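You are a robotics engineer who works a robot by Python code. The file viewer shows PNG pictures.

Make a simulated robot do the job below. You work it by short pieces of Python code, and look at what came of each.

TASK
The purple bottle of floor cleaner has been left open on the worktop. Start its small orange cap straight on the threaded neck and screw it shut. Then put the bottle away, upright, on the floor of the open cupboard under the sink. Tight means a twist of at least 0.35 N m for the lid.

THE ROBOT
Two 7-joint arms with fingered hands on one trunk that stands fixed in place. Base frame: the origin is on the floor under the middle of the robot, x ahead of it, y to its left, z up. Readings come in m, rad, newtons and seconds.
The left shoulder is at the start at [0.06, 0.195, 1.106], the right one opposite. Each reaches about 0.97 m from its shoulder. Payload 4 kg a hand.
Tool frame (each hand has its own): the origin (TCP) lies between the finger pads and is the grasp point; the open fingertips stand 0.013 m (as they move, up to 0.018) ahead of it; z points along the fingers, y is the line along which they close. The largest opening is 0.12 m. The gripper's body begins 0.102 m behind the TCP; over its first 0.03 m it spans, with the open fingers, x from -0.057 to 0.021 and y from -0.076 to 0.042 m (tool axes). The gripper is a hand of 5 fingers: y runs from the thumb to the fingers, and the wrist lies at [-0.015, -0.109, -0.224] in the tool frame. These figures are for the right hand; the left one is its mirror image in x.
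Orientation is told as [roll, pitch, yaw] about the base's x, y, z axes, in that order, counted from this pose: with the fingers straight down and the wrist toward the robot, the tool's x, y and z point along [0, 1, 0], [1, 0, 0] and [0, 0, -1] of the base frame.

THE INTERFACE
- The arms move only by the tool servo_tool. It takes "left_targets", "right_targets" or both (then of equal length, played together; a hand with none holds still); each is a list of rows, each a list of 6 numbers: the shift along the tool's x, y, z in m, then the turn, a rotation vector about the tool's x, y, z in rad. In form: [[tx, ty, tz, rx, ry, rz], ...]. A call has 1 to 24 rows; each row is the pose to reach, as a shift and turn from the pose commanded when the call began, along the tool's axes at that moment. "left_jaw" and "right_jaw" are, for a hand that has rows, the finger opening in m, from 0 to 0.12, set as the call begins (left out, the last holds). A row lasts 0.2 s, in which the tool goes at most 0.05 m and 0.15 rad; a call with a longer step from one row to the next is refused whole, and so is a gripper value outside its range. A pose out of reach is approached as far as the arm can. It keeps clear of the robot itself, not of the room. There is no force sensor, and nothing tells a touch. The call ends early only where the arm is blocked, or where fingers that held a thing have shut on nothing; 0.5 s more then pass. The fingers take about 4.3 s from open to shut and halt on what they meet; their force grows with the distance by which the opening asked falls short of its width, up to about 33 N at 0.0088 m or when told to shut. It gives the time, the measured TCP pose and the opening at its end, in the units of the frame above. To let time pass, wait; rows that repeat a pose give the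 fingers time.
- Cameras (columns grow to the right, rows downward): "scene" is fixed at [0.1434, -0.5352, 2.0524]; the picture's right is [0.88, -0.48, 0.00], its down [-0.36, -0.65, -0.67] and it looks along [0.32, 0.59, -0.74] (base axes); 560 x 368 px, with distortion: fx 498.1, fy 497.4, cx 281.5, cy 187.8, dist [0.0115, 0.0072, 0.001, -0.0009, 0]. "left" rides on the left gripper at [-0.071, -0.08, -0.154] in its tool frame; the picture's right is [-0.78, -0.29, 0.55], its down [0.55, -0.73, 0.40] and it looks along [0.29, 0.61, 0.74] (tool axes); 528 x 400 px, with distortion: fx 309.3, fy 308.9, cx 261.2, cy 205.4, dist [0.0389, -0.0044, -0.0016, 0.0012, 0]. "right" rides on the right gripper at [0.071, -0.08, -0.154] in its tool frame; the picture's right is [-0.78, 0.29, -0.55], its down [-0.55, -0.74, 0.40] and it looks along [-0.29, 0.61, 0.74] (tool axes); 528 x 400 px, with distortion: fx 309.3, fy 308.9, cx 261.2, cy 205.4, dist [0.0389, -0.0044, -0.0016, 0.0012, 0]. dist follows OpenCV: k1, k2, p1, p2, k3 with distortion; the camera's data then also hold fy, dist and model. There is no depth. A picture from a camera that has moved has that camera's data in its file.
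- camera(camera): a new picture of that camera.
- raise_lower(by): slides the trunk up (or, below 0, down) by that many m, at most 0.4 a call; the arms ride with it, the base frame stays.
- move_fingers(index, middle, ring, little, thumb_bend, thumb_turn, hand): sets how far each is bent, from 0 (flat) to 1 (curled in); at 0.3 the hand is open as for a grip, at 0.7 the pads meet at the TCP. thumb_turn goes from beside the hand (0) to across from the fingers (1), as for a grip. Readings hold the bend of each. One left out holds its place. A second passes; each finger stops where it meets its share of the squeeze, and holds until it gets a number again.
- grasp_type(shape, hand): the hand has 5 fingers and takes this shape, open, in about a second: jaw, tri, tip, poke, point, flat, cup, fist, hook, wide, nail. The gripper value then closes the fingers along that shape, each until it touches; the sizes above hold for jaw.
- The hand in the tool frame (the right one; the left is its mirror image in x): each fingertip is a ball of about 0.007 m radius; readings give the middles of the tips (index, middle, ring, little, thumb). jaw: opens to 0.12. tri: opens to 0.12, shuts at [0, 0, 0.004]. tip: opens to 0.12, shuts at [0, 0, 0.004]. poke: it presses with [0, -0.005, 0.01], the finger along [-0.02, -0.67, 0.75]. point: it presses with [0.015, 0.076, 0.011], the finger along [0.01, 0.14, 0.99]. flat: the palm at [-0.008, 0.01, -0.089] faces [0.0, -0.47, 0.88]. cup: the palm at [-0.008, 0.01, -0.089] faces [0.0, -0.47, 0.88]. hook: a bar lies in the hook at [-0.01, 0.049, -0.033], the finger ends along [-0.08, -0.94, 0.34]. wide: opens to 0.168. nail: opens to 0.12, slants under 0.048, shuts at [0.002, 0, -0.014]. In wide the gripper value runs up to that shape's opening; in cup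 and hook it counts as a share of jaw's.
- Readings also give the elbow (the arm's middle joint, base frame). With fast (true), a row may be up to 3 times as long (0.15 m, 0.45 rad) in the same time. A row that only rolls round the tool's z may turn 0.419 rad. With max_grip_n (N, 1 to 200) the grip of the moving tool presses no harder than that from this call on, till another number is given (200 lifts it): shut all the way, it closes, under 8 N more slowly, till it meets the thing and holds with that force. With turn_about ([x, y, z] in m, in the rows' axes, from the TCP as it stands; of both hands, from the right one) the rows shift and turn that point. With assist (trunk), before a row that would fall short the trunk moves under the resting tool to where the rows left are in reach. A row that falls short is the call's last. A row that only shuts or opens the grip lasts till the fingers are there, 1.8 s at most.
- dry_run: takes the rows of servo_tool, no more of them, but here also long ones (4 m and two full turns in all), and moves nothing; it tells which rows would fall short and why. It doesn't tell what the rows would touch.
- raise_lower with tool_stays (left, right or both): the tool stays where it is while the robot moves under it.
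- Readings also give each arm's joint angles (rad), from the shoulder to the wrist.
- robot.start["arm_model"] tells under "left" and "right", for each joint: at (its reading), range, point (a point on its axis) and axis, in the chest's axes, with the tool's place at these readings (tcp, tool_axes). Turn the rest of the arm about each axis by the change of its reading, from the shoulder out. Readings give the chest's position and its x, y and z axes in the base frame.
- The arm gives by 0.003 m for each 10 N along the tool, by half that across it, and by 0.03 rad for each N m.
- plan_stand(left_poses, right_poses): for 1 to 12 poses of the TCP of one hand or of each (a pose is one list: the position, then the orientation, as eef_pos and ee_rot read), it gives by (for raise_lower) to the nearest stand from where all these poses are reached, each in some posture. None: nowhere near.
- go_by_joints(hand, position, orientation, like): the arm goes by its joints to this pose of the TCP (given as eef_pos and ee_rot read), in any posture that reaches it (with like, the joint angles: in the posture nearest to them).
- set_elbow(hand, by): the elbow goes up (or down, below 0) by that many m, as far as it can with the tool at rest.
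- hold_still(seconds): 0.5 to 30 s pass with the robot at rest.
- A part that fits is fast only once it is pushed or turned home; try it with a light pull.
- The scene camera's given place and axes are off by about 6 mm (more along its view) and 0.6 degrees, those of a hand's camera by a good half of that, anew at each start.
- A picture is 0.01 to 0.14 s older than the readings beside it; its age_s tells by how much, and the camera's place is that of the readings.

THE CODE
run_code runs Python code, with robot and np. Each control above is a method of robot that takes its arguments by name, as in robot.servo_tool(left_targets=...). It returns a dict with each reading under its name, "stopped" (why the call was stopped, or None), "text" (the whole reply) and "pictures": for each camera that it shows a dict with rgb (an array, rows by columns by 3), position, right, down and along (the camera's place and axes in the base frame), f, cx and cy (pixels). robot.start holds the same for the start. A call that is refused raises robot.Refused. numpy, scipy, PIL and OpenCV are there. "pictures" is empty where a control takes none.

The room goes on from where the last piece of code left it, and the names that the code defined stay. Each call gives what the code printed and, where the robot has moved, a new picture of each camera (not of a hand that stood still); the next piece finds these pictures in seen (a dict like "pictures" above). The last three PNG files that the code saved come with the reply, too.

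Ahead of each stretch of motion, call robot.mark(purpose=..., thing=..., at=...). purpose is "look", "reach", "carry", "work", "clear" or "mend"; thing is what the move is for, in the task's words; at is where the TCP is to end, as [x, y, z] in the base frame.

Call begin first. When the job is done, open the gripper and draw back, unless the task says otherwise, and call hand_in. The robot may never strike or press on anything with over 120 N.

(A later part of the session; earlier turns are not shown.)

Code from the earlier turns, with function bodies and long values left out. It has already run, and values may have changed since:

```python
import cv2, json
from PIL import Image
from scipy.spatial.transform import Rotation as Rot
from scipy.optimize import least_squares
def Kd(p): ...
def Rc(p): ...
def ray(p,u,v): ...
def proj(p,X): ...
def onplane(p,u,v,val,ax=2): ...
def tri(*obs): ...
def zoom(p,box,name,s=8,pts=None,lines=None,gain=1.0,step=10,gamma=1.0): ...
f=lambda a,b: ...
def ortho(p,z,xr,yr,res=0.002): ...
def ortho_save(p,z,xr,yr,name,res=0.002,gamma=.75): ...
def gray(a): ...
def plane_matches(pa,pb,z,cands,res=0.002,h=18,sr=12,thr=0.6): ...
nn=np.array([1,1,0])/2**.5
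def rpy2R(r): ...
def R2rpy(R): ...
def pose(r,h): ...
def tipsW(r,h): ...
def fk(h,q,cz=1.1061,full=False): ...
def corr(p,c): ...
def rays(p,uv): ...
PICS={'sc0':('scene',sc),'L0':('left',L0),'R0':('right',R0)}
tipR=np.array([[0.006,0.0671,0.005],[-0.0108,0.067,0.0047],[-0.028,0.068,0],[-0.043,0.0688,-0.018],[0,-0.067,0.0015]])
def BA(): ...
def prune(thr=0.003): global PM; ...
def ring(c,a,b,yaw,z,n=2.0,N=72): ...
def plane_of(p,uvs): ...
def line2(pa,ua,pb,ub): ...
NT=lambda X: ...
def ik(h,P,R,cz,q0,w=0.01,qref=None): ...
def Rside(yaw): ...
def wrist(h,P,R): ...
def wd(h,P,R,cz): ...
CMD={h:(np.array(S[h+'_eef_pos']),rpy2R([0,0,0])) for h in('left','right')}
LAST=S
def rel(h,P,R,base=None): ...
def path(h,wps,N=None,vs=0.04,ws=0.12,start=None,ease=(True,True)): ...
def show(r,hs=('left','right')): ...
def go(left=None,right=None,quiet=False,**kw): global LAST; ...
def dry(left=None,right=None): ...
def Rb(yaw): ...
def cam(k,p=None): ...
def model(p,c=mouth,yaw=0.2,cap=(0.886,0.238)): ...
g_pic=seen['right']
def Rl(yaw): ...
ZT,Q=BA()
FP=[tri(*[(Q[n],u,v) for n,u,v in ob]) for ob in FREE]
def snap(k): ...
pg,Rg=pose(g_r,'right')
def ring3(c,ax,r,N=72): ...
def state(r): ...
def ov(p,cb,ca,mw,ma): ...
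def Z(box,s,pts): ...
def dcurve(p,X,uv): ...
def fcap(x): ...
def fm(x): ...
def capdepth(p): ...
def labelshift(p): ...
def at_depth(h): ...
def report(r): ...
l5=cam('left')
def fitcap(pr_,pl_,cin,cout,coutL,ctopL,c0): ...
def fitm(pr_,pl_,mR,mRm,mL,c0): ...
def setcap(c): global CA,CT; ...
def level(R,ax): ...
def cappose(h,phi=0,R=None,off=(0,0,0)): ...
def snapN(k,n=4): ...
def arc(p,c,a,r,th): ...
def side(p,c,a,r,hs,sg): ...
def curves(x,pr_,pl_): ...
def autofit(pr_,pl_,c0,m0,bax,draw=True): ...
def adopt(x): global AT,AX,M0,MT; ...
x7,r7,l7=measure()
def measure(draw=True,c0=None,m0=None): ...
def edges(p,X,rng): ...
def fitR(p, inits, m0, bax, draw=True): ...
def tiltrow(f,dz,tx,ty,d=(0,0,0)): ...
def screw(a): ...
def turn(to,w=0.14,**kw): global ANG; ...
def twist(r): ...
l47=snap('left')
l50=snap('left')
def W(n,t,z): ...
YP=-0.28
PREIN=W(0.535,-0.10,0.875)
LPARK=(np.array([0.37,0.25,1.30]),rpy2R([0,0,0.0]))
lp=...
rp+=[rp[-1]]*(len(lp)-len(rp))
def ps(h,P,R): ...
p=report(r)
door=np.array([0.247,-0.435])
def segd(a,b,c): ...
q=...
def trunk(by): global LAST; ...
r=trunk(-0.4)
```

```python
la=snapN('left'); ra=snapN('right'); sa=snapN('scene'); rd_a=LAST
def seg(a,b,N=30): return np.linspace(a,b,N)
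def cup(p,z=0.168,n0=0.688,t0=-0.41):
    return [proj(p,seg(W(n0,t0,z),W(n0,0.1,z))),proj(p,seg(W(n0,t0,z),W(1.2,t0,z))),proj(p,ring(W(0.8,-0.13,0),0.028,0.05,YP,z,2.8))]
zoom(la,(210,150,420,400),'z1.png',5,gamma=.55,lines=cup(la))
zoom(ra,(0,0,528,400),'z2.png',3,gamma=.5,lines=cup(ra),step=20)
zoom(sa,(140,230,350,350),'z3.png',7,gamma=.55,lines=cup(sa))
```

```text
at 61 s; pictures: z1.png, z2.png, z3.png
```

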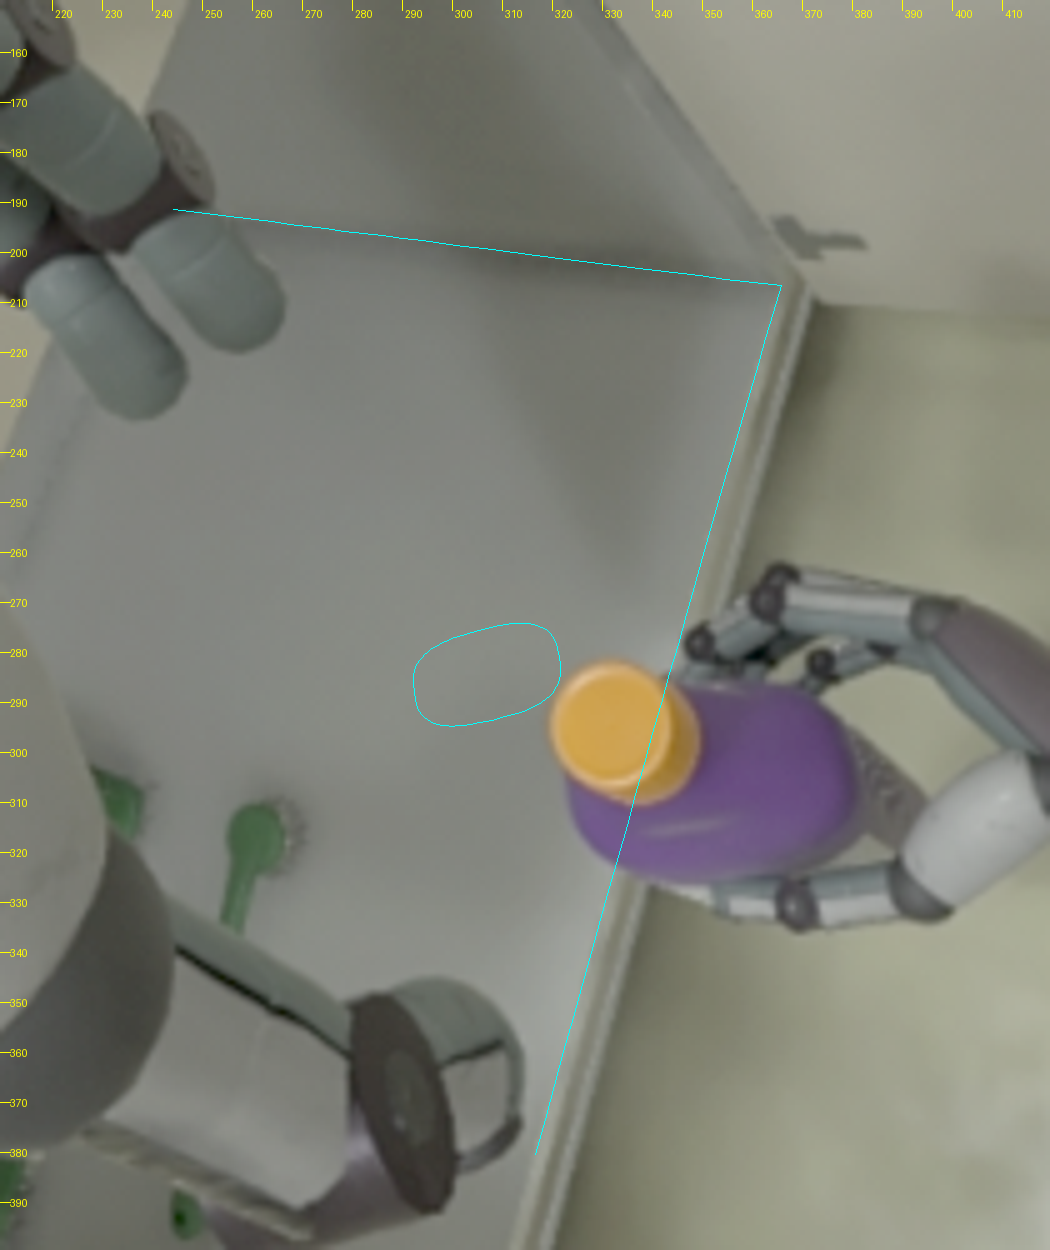

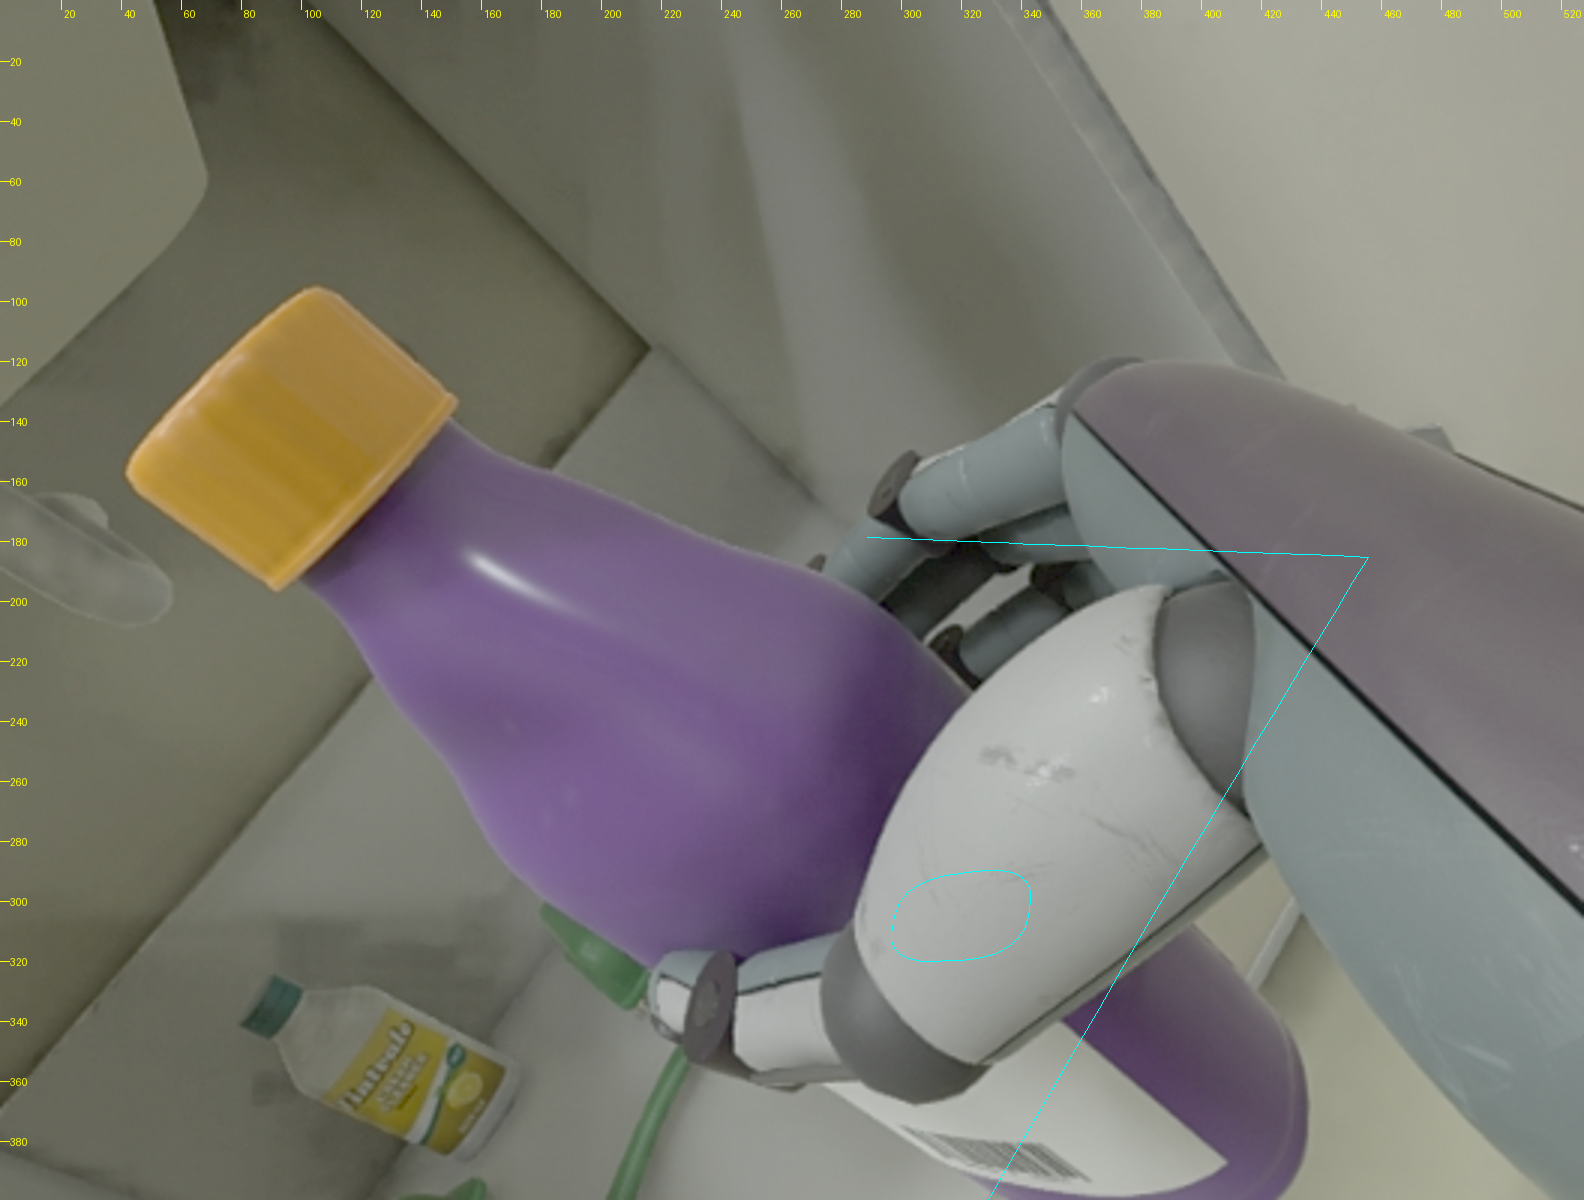

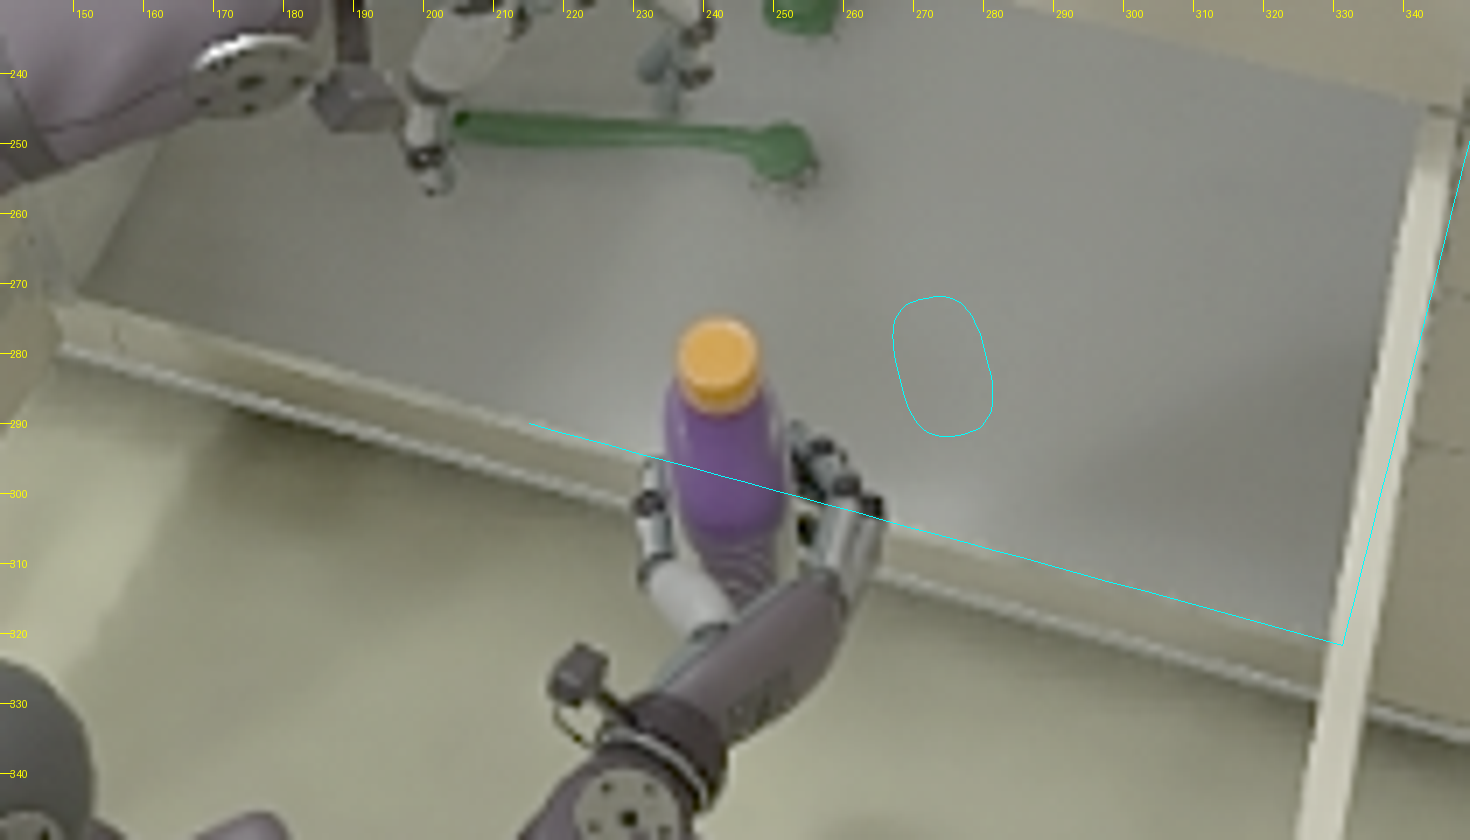

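```python
print('handle end',NT(tri((sa,205.3,246.5),(la,245.7,393))[0]))
print('back edge',NT(line2(la,[(222.5,233),(214.5,259)],ra,[(176,316),(163,336.5),(134,381),(123,398)])))
X,e=tri((la,331.8,294.4),(sa,241.9,280),(ra,73,124)); print('cap top',X,e)
X2,e=tri((la,331.8,294.4),(ra,73,124)); print(X2,e)
pr,Rr=pose(LAST,'right'); GT=Rg.T@(np.r_[FP[0][0][:2],pg[2]]-pg); a=X2-(pr+Rr@GT); print('axis',a/np.linalg.norm(a),a[2])
ra_=ra; print(capdepth(ra),labelshift(ra))
# same quantity from the cap's bottom edge and the label corner
lc=Rg.T@(FP[5][0]-pg); print(proj(cam('right',g_pic),FP[5][0]),proj(ra,pr+Rr@lc))
```

```text
handle end [[0.8623 0.2135 0.2057]]
back edge [[ 1.1545 -0.2078  0.2402]
 [ 1.148  -0.1091  0.2354]]
cap top [0.4475 0.3015 0.5917] [0.001, 0.0008, 0.0006]
[0.4469 0.301  0.5916] [0.0006, 0.0006]
axis [-0.0184 -0.0493  0.9986] 0.11569972374413706
[-7.  -7.  -7.  -7.  -6.7] [-0.4 -2.6]
[[412.8665 383.2498]] [[411.2811 383.8625]]
at 61 s; pictures: none, as the robot has not moved
```

```python
zoom(ra,(60,290,260,400),'z1.png',8,gamma=.5)
zoom(r7,(180,330,340,400),'z2.png',10,gamma=.5)
zoom(la,(150,280,290,400),'z3.png',9,gamma=.5)
```

```text
at 61 s; pictures: z1.png, z2.png, z3.png
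```

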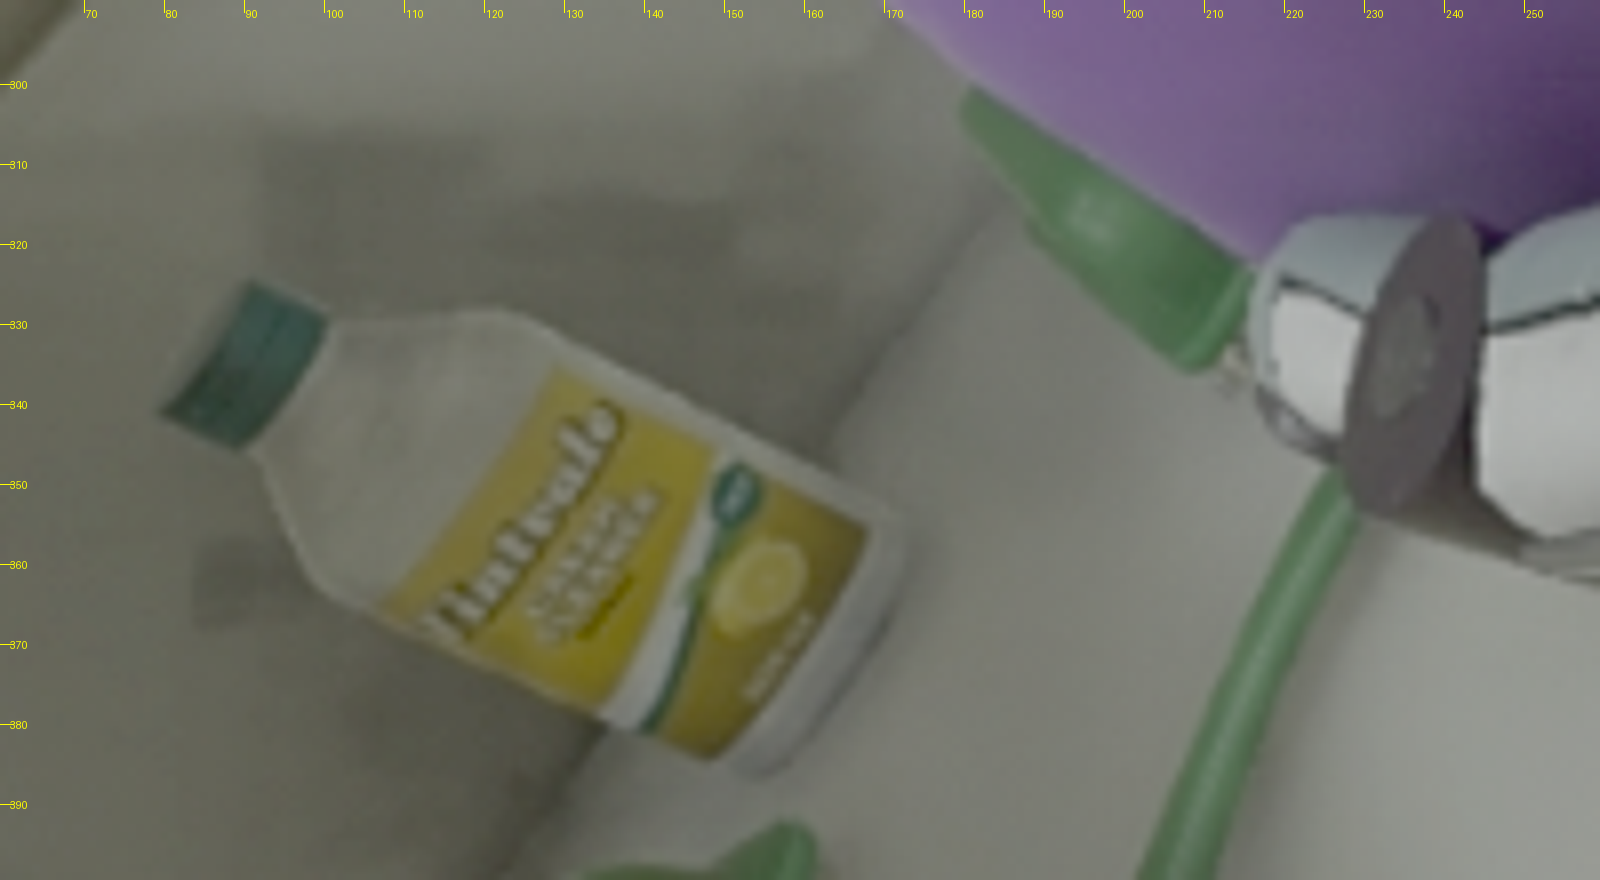

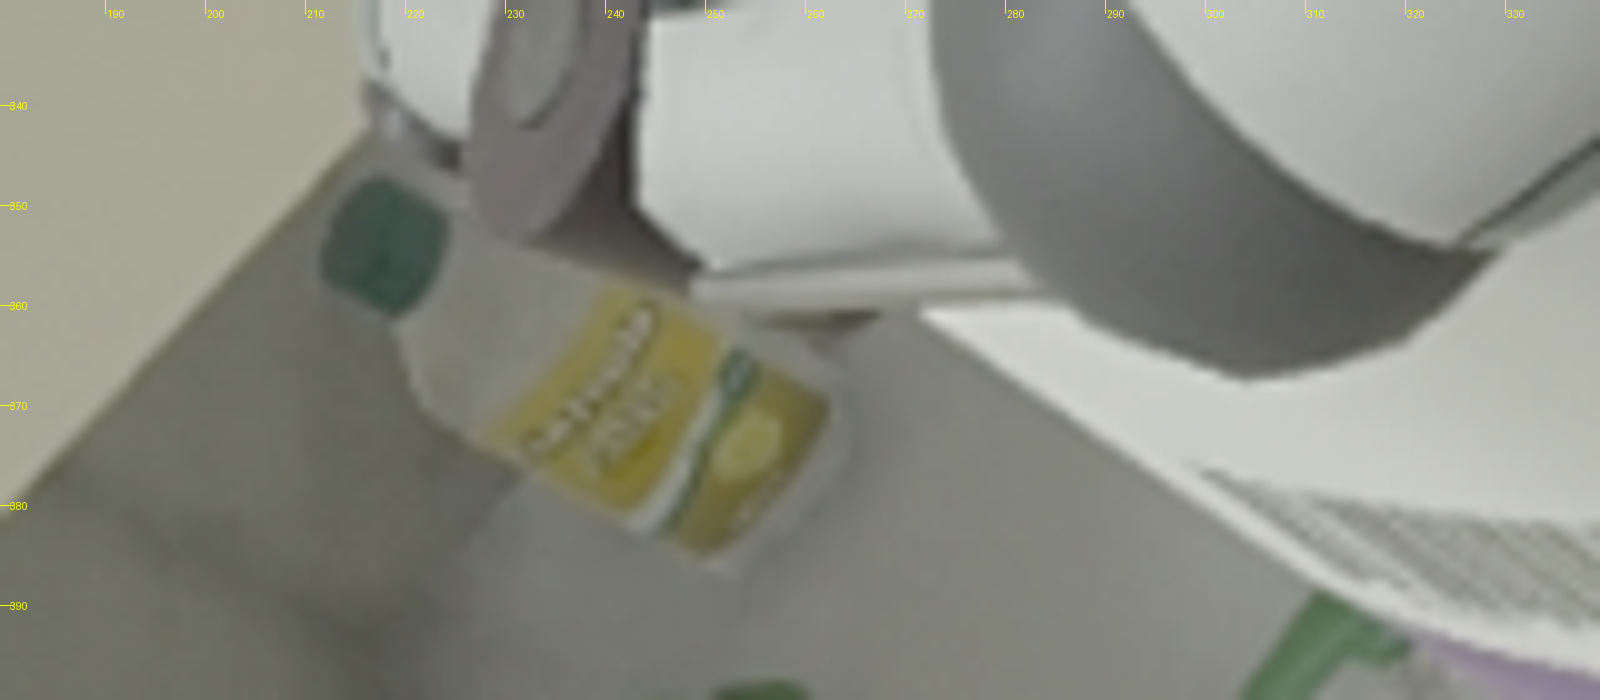

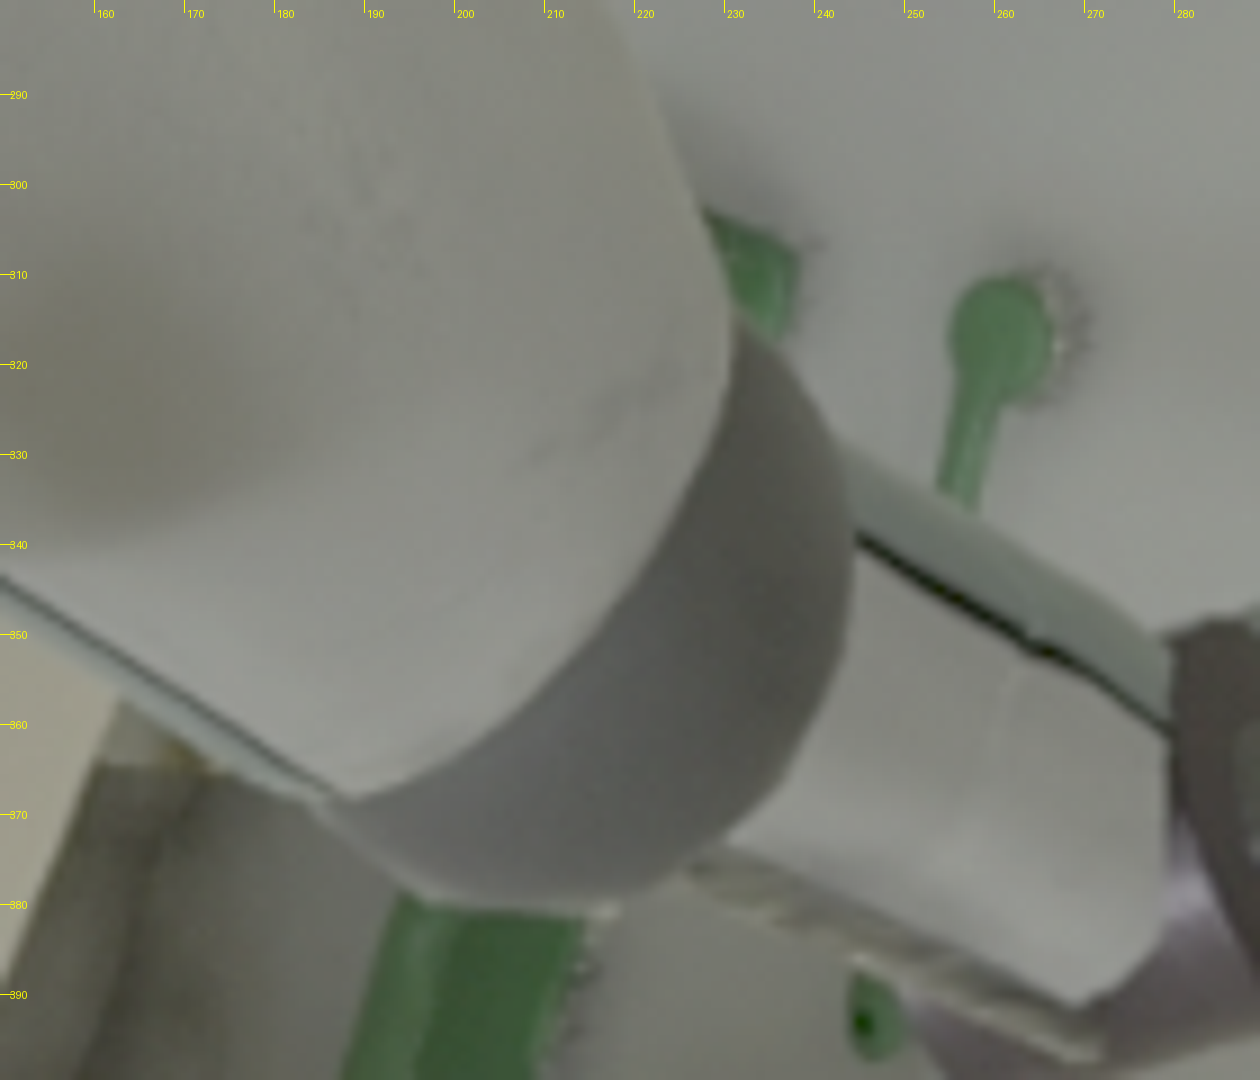

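```python
lem,e=tri((ra,154.7,362.8),(r7,254.2,374)); print(NT(lem),e)
c_,e=tri((ra,168.3,355.8),(r7,262.7,369.7)); print(NT(c_),e)
print('foot',NT(tri((ra,166,374.5),(r7,260.5,380))[0]))
for pic,uv in((ra,(165.5,375)),(r7,(260.3,380.3))):
    o,rr=ray(pic,*uv); s=((lem-o)@nn+0.003)/(rr@nn); print(NT(o+s*rr))
print('back edge',NT(line2(ra,[(183,315),(163,345),(135,381),(122,398)],r7,[(232,377),(224,386),(264,337)][:2])))
print('back edge',NT(line2(ra,[(183,315),(163,345),(135,381),(122,398)],la,[(222.5,233),(214.5,259),(171,368),(159,399)])))
zoom(ra,(200,100,300,200),'z1.png',8,gamma=.5)
```

```text
[[1.1037 0.1918 0.2124]] [0.0007, 0.0007]
[[1.1117 0.1675 0.1898]] [0.0001, 0.0001]
foot [[1.1101 0.205  0.1655]]
[[1.1067 0.2058 0.1679]]
[[1.1067 0.2035 0.1685]]
back edge [[1.2391 0.0999 0.1631]
 [1.2433 0.1958 0.1556]
 [1.2242 0.2988 0.1683]
 [1.2172 0.3439 0.1727]]
back edge [[1.2092 0.0932 0.1771]
 [1.2167 0.1869 0.1683]
 [1.2069 0.2907 0.1765]
 [1.2036 0.3368 0.1791]]
at 61 s; pictures: z1.png
```

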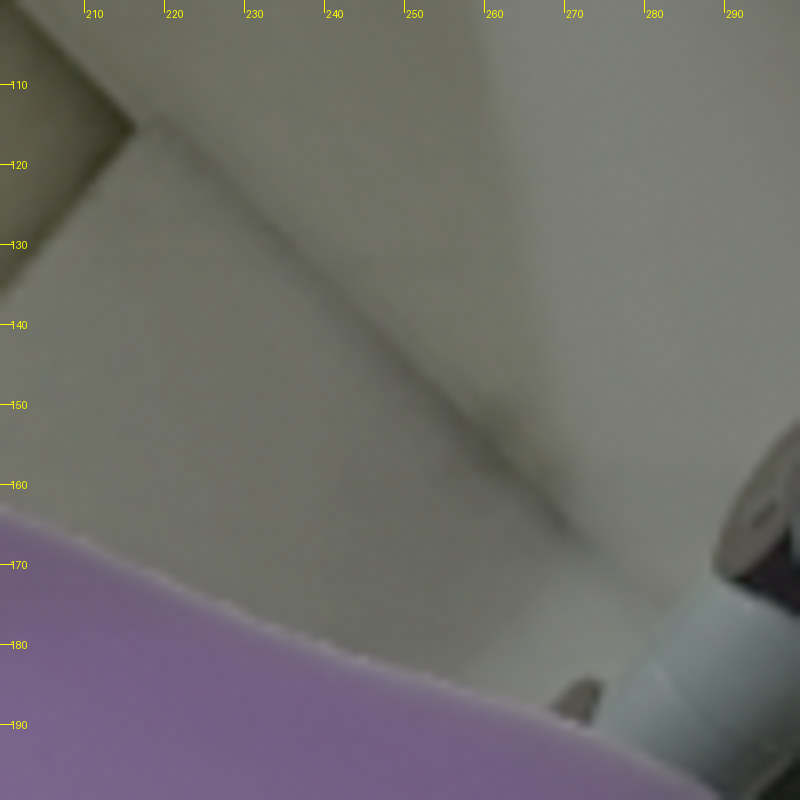

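```python
gc=cam('right',g_pic); up0=Rg.T@[0,0,1.]
def ontool(uv,X):
    o,rr=ray(gc,*uv); return Rg.T@(o+rr*((X-o)@rr)-pg)
lcT=ontool((410.7,387),FP[5][0]); topT=GT+0.117*up0; topobs=Rr.T@((X+X2)/2-pr)
def fb(x):
    R=Rot.from_rotvec(x[3:]).as_matrix(); T=lambda P:GT+x[:3]+R@(P-GT)
    return np.r_[(T(topT)-topobs)/0.0012,(proj(ra,pr+Rr@T(lcT))[0]-[409,387])/0.5,(x[0]+0.0015)/0.002,x[1]/0.0007,x[2]/0.002,x[3]/0.02]
s=least_squares(fb,np.zeros(6),x_scale=0.001); print(s.x,s.fun)
Rbt=Rot.from_rotvec(s.x[3:]).as_matrix(); BAX=Rbt@up0; BOT=GT+s.x[:3]-(pg[2]-ZT)*BAX
a=Rb(YP)@BAX; v=np.cross(a,[0,0,1.]); RP=Rot.from_rotvec(v).as_matrix()@Rb(YP); print(a,RP@BAX,RP@BOT)
SPOT=W(0.805,-0.13,0.168); PL=SPOT-RP@BOT; print(PL,wd('right',PL,RP,0.578))
zc=PL[2]+0.03+0.127
rp=path('right',[(W(0.66,-0.07,0.475),RP),(np.r_[PL[:2],zc],RP)],N=10)
d=dry(right=rp+[(PL+[0,0,0.127-0.008],RP)])
if 'every row is in reach' in d['text'] and np.linalg.norm(v)<0.08:
    robot.mark(purpose="carry",thing="purple bottle of floor cleaner",at=[float(x) for x in PL])
    r=go(right=rp); print(NT(r['right_elbow']),r['trunk travel left (down, up)'])
    if not r['stopped']: r=trunk(max(-0.127,r['trunk travel left (down, up)'][0]+0.001))
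```

```text
[-0.0016  0.     -0.0014  0.0019  0.0305 -0.0102] [-0.1207 -0.0323  0.2017 -0.0577  0.0015 -0.056   0.021  -0.6911  0.0949]
[-0.0126 -0.0305  0.9995] [-0. -0.  1.] [-0.0003 -0.003  -0.1333]
[0.6615 0.4803 0.3013] 0.7008979503531382
every row is in reach
right fingertips at the last pose, as now bent (base frame): [[0.697, 0.477, 0.424], [0.696, 0.474, 0.408], [0.694, 0.466, 0.393], [0.687, 0.449, 0.382], [0.63, 0.494, 0.417]]
t 63.9 stopped None chest 0.7061
left [0.3682 0.2497 0.9006] [0.003, -0.004, -0.003] w 0.0807 err [-0.0018 -0.0003  0.0006] [ 0.003 -0.004 -0.003] 
   q [0.236, -0.56, 0.485, 1.972, -0.206, 1.098, 0.178] elbow [-0.0906, 0.2532, 1.018]
right [0.6611 0.4795 0.4577] [1.364, 0.009, -0.282] w 0.0476 err [-0.0004 -0.0008 -0.0006] [ 0.002   0.005  -0.0019] 
   q [-0.394, 1.908, 1.103, 0.745, -0.07, -0.599, 0.047] elbow [0.3488, 0.0001, 0.636]
[[ 0.2467 -0.2466  0.636 ]] [-0.128, 0.462]
t 66.1 stopped None chest 0.5791
left [0.3687 0.2499 0.7734] [0.002, -0.002, -0.003] w 0.0807 err [-0.0013 -0.0001  0.0004] [ 0.002 -0.002 -0.003] 
   q [0.234, -0.559, 0.487, 1.969, -0.208, 1.101, 0.18] elbow [-0.0888, 0.254, 0.8927]
right [0.6601 0.48   0.3305] [1.365, 0.004, -0.283] w 0.0474 err [-0.0014 -0.0003 -0.0008] [ 0.0015 -0.0001 -0.0029] 
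   q [-0.393, 1.906, 1.103, 0.749, -0.07, -0.602, 0.045] elbow [0.3525, -0.0024, 0.5068]
[-0.001, 0.589] time: 66.1
left_eef_pos: [0.3687, 0.2499, 0.7734]
left_ee_rot: [0.002, -0.002, -0.003]
left_width: 0.0807
left_shape: tri
left_bend: [0.43, 0.43, 0.95, 0.96, 0.43, 0.99]
left_fingertips: [[-0.0088, 0.
at 66 s; pictures: scene, right, left
```

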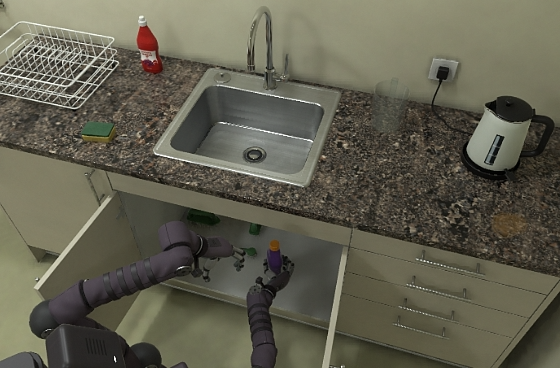

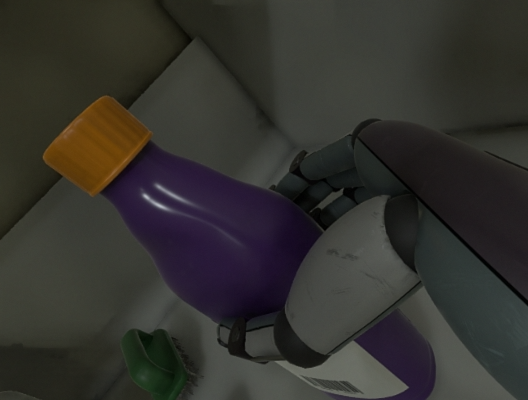

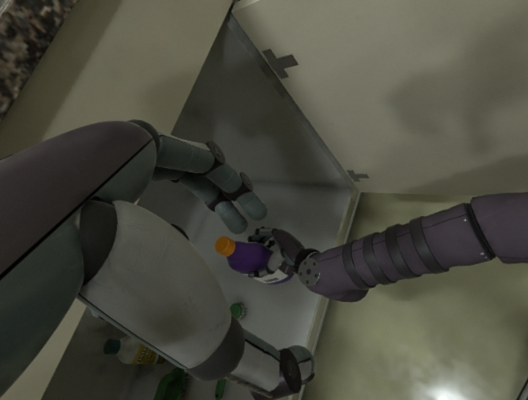

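```python
def topshift(p,ref):
    g=lambda q:(lambda a:(a[...,0]-a[...,2])/(a.sum(2)+10))(q['rgb'].astype(np.float32))
    x0,y0,x1,y1=35,88,160,204
    m=cv2.matchTemplate(g(p)[y0-15:y1+15,x0-15:x1+15],g(ref)[y0:y1,x0:x1],cv2.TM_CCOEFF_NORMED)
    m=cv2.resize(m,None,fx=10,fy=10,interpolation=cv2.INTER_CUBIC); j,i=cv2.minMaxLoc(m)[3]; return np.round([(j+.5)/10-15.5,(i+.5)/10-15.5],1)
ref=snapN('right')
r=go(right=[(PL+[0,0,z],RP) for z in(0.026,0.019,0.012,0.006,0.002,-0.0005,-0.002)],quiet=True)
p=snapN('right'); show(r,('right',)); print(topshift(p,ref),labelshift(p),labelshift(ref),r['right_fingertips'])
zoom(snapN('left'),(200,200,340,330),'z1.png',7,gamma=.55)
```

```text
t 68.0 stopped None chest 0.5792
right [0.6613 0.4797 0.3031] [1.366, 0.001, -0.282] w 0.0476 err [-0.0002 -0.0006  0.0038] [ 0.0017 -0.0032 -0.0019] 
   q [-0.433, 1.972, 1.11, 0.644, -0.162, -0.565, 0.126] elbow [0.3317, 0.0132, 0.4956]
[-3.2 -1.8] [-0.6 -1.9] [-0.4 -2.6] [[0.0047, 0.0343, 0.0052], [-0.0112, 0.034, 0.0051], [-0.0255, 0.0345, 0.0], [-0.0431, 0.0322, -0.016], [-0.0009, -0.0349, 0.0036]]
at 68 s; pictures: scene, right, z1.png
```

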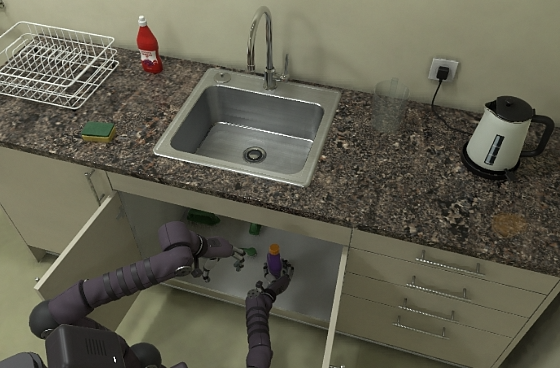

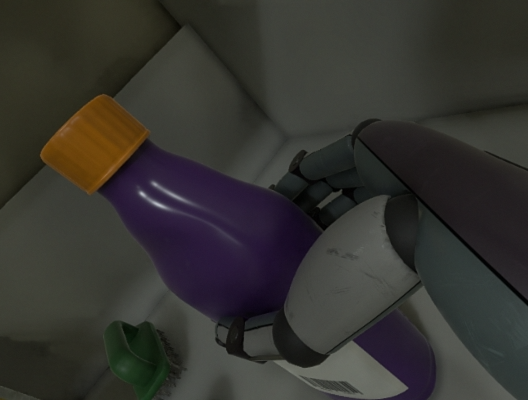

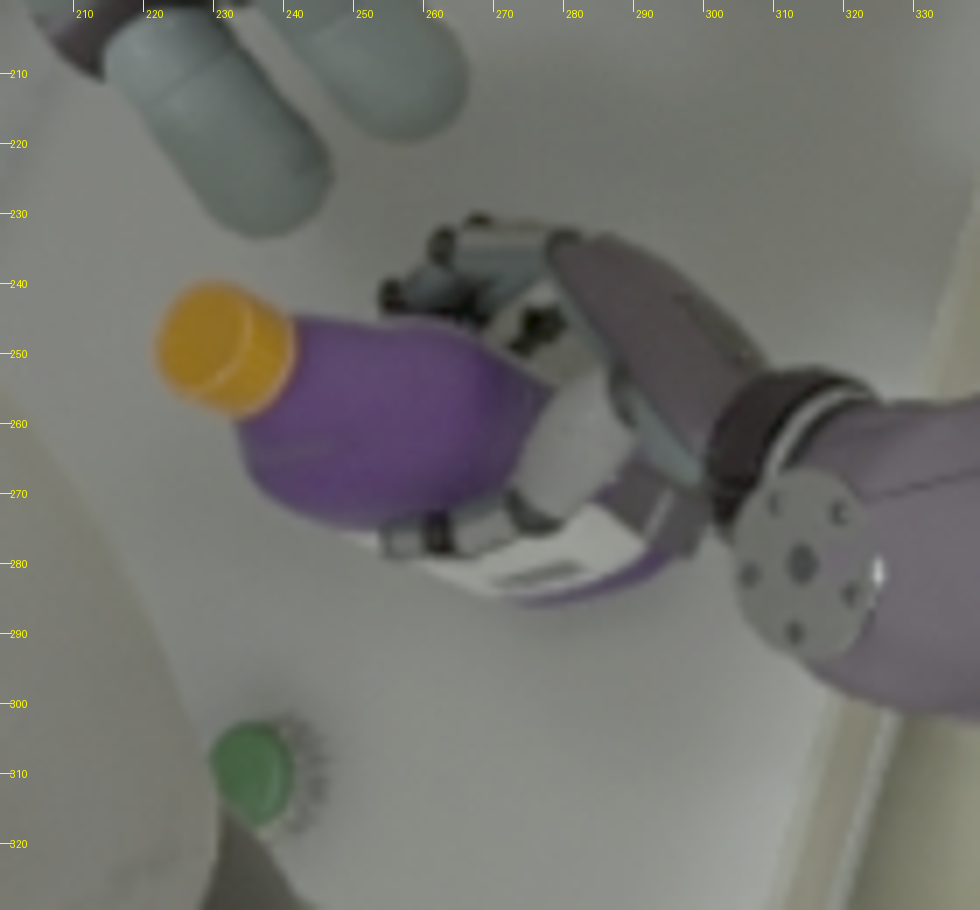

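```python
zh=Rside(YP)[:,2]; Rz=lambda a:Rot.from_rotvec([0,0,a]).as_matrix()
END=W(0.64,-0.12,0.385)
rp=path('right',[(PL-0.04*zh+[0,0,0.008],Rz(-0.06)@RP),(PL-0.08*zh+[0,0,0.022],Rz(-0.17)@RP),(END,Rz(-0.33)@RP)],N=11)
q=np.array(LAST['right_joint angles']); body=ring(SPOT,0.029,0.051,YP,0,2.8)[:,:2]
for x in rp:
    q,e1,e2=ik('right',*x,0.579,q,w=0.02); pts=NT(fk('right',q,0.579,True)[2]); tp=(x[0]+tipR@x[1].T)[:,:2]
    print(pts[3],round(segd(pts[3,:2],pts[5,:2],door),3),round(np.linalg.norm(tp[:,None]-body[None],axis=2).min(),3))
robot.mark(purpose="clear",thing="purple bottle of floor cleaner",at=[float(x) for x in END])
r=go(right=[CMD['right']],right_jaw=0.11,quiet=True); print(r['right_width'])
if r['right_width']>0.08:
    r=go(right=rp); print(NT(r['right_elbow']))
```

```text
[ 0.243  -0.2402  0.4916] 0.195 0.038
[ 0.2379 -0.2681  0.4955] 0.167 0.038
[ 0.2306 -0.2957  0.5004] 0.14 0.041
[ 0.2235 -0.3167  0.5053] 0.121 0.046
[ 0.2198 -0.3275  0.51  ] 0.111 0.055
[ 0.2166 -0.3365  0.5153] 0.103 0.068
[ 0.2144 -0.3428  0.5208] 0.098 0.075
[ 0.2138 -0.3458  0.5262] 0.095 0.083
[ 0.2152 -0.3448  0.5316] 0.096 0.094
[ 0.2176 -0.3413  0.5352] 0.098 0.102
[ 0.219  -0.3389  0.5368] 0.1 0.106
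0.1084
t 71.9 stopped None chest 0.581
left [0.3686 0.25   0.773 ] [0.002, -0.002, -0.003] w 0.0807 err [-0.0014  0.      0.    ] [ 0.002 -0.002 -0.003] 
   q [0.234, -0.559, 0.483, 1.974, -0.206, 1.096, 0.178] elbow [-0.089, 0.2529, 0.8942]
right [0.5368 0.3667 0.3851] [1.359, 0.006, -0.608] w 0.1074 err [-0.0006 -0.001   0.0001] [-0.0023  0.0045  0.0021] 
   q [-0.152, 1.747, 1.073, 1.648, 0.042, -1.536, 0.012] elbow [0.3955, -0.0884, 0.5344]
[[ 0.2172 -0.3422  0.5344]]
at 72 s; pictures: scene, right
```

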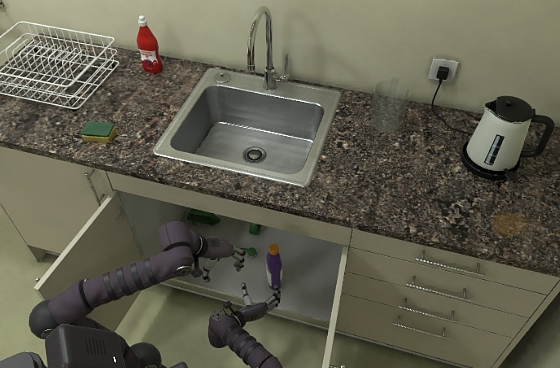

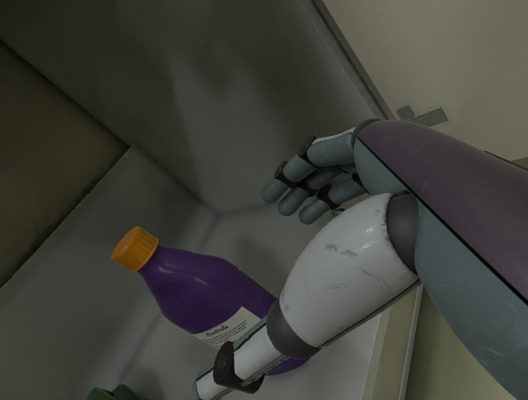

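```python
rf,lf,sf=snapN('right'),snapN('left'),snapN('scene')
mod=lambda p:[proj(p,ring(SPOT,0.028,0.05,YP,0.171,2.8)),proj(p,ring(SPOT,0.019,0.019,0,0.171+0.249)),proj(p,seg(W(0.688,-0.41,0.17),W(0.688,0.05,0.17)))]
zoom(rf,(80,190,400,400),'z1.png',4,gamma=.55,lines=mod(rf),step=20)
zoom(lf,(200,200,350,330),'z2.png',7,gamma=.55,lines=mod(lf))
df=np.clip(abs(sf['rgb'].astype(int)-PICS['sc1'][1]['rgb'].astype(int))*4,0,255).astype(np.uint8)
Image.fromarray(df).resize((1120,736),Image.BICUBIC).save('z3.png')
```

```text
at 72 s; pictures: z1.png, z2.png, z3.png
```

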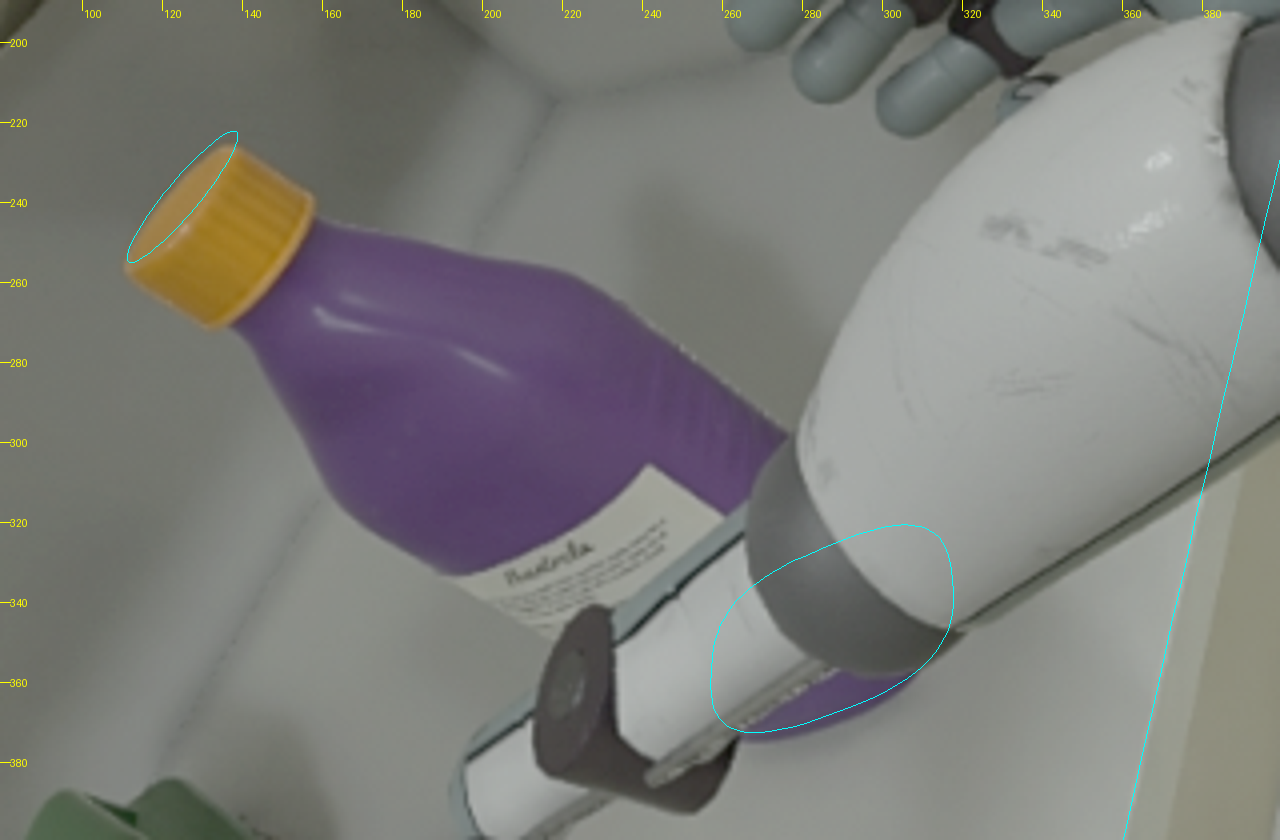

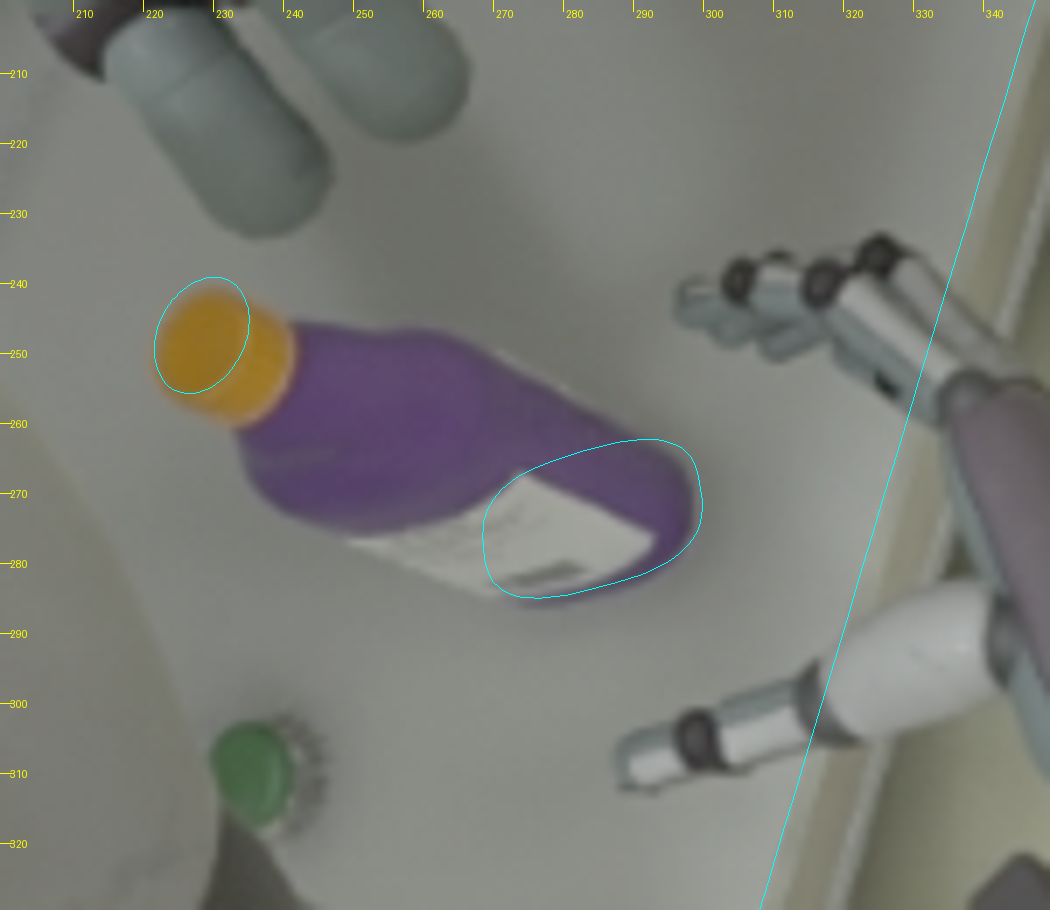

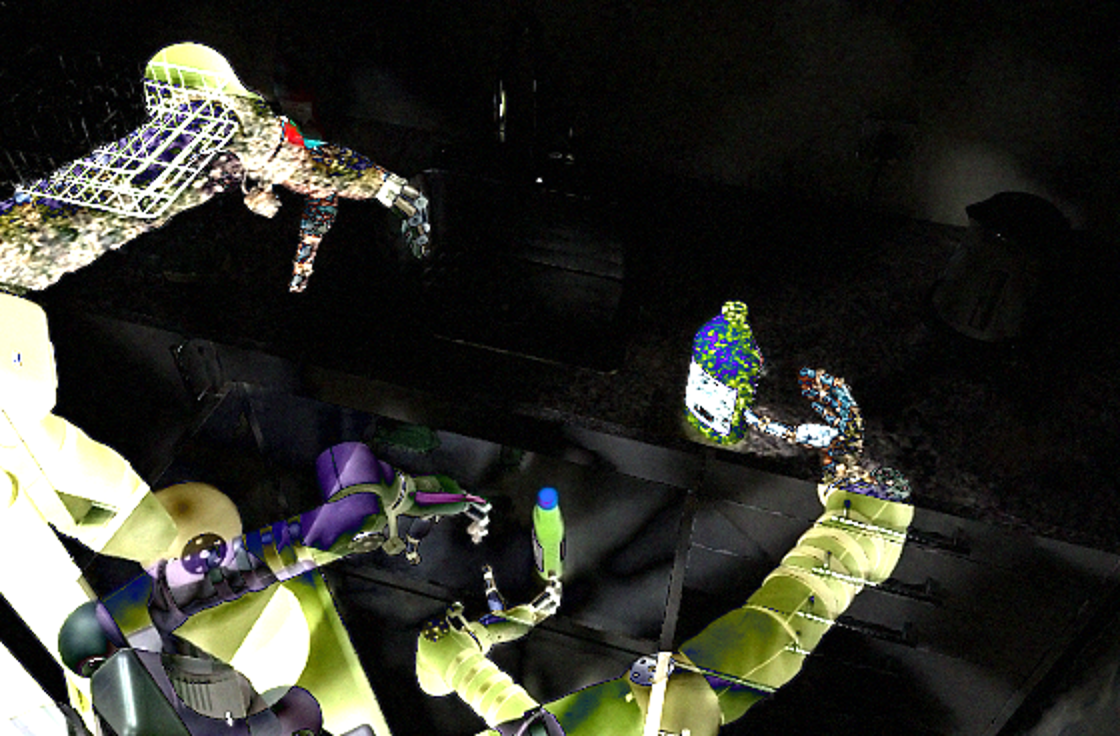

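Request:
hand_in()

```text
Handed in.
```

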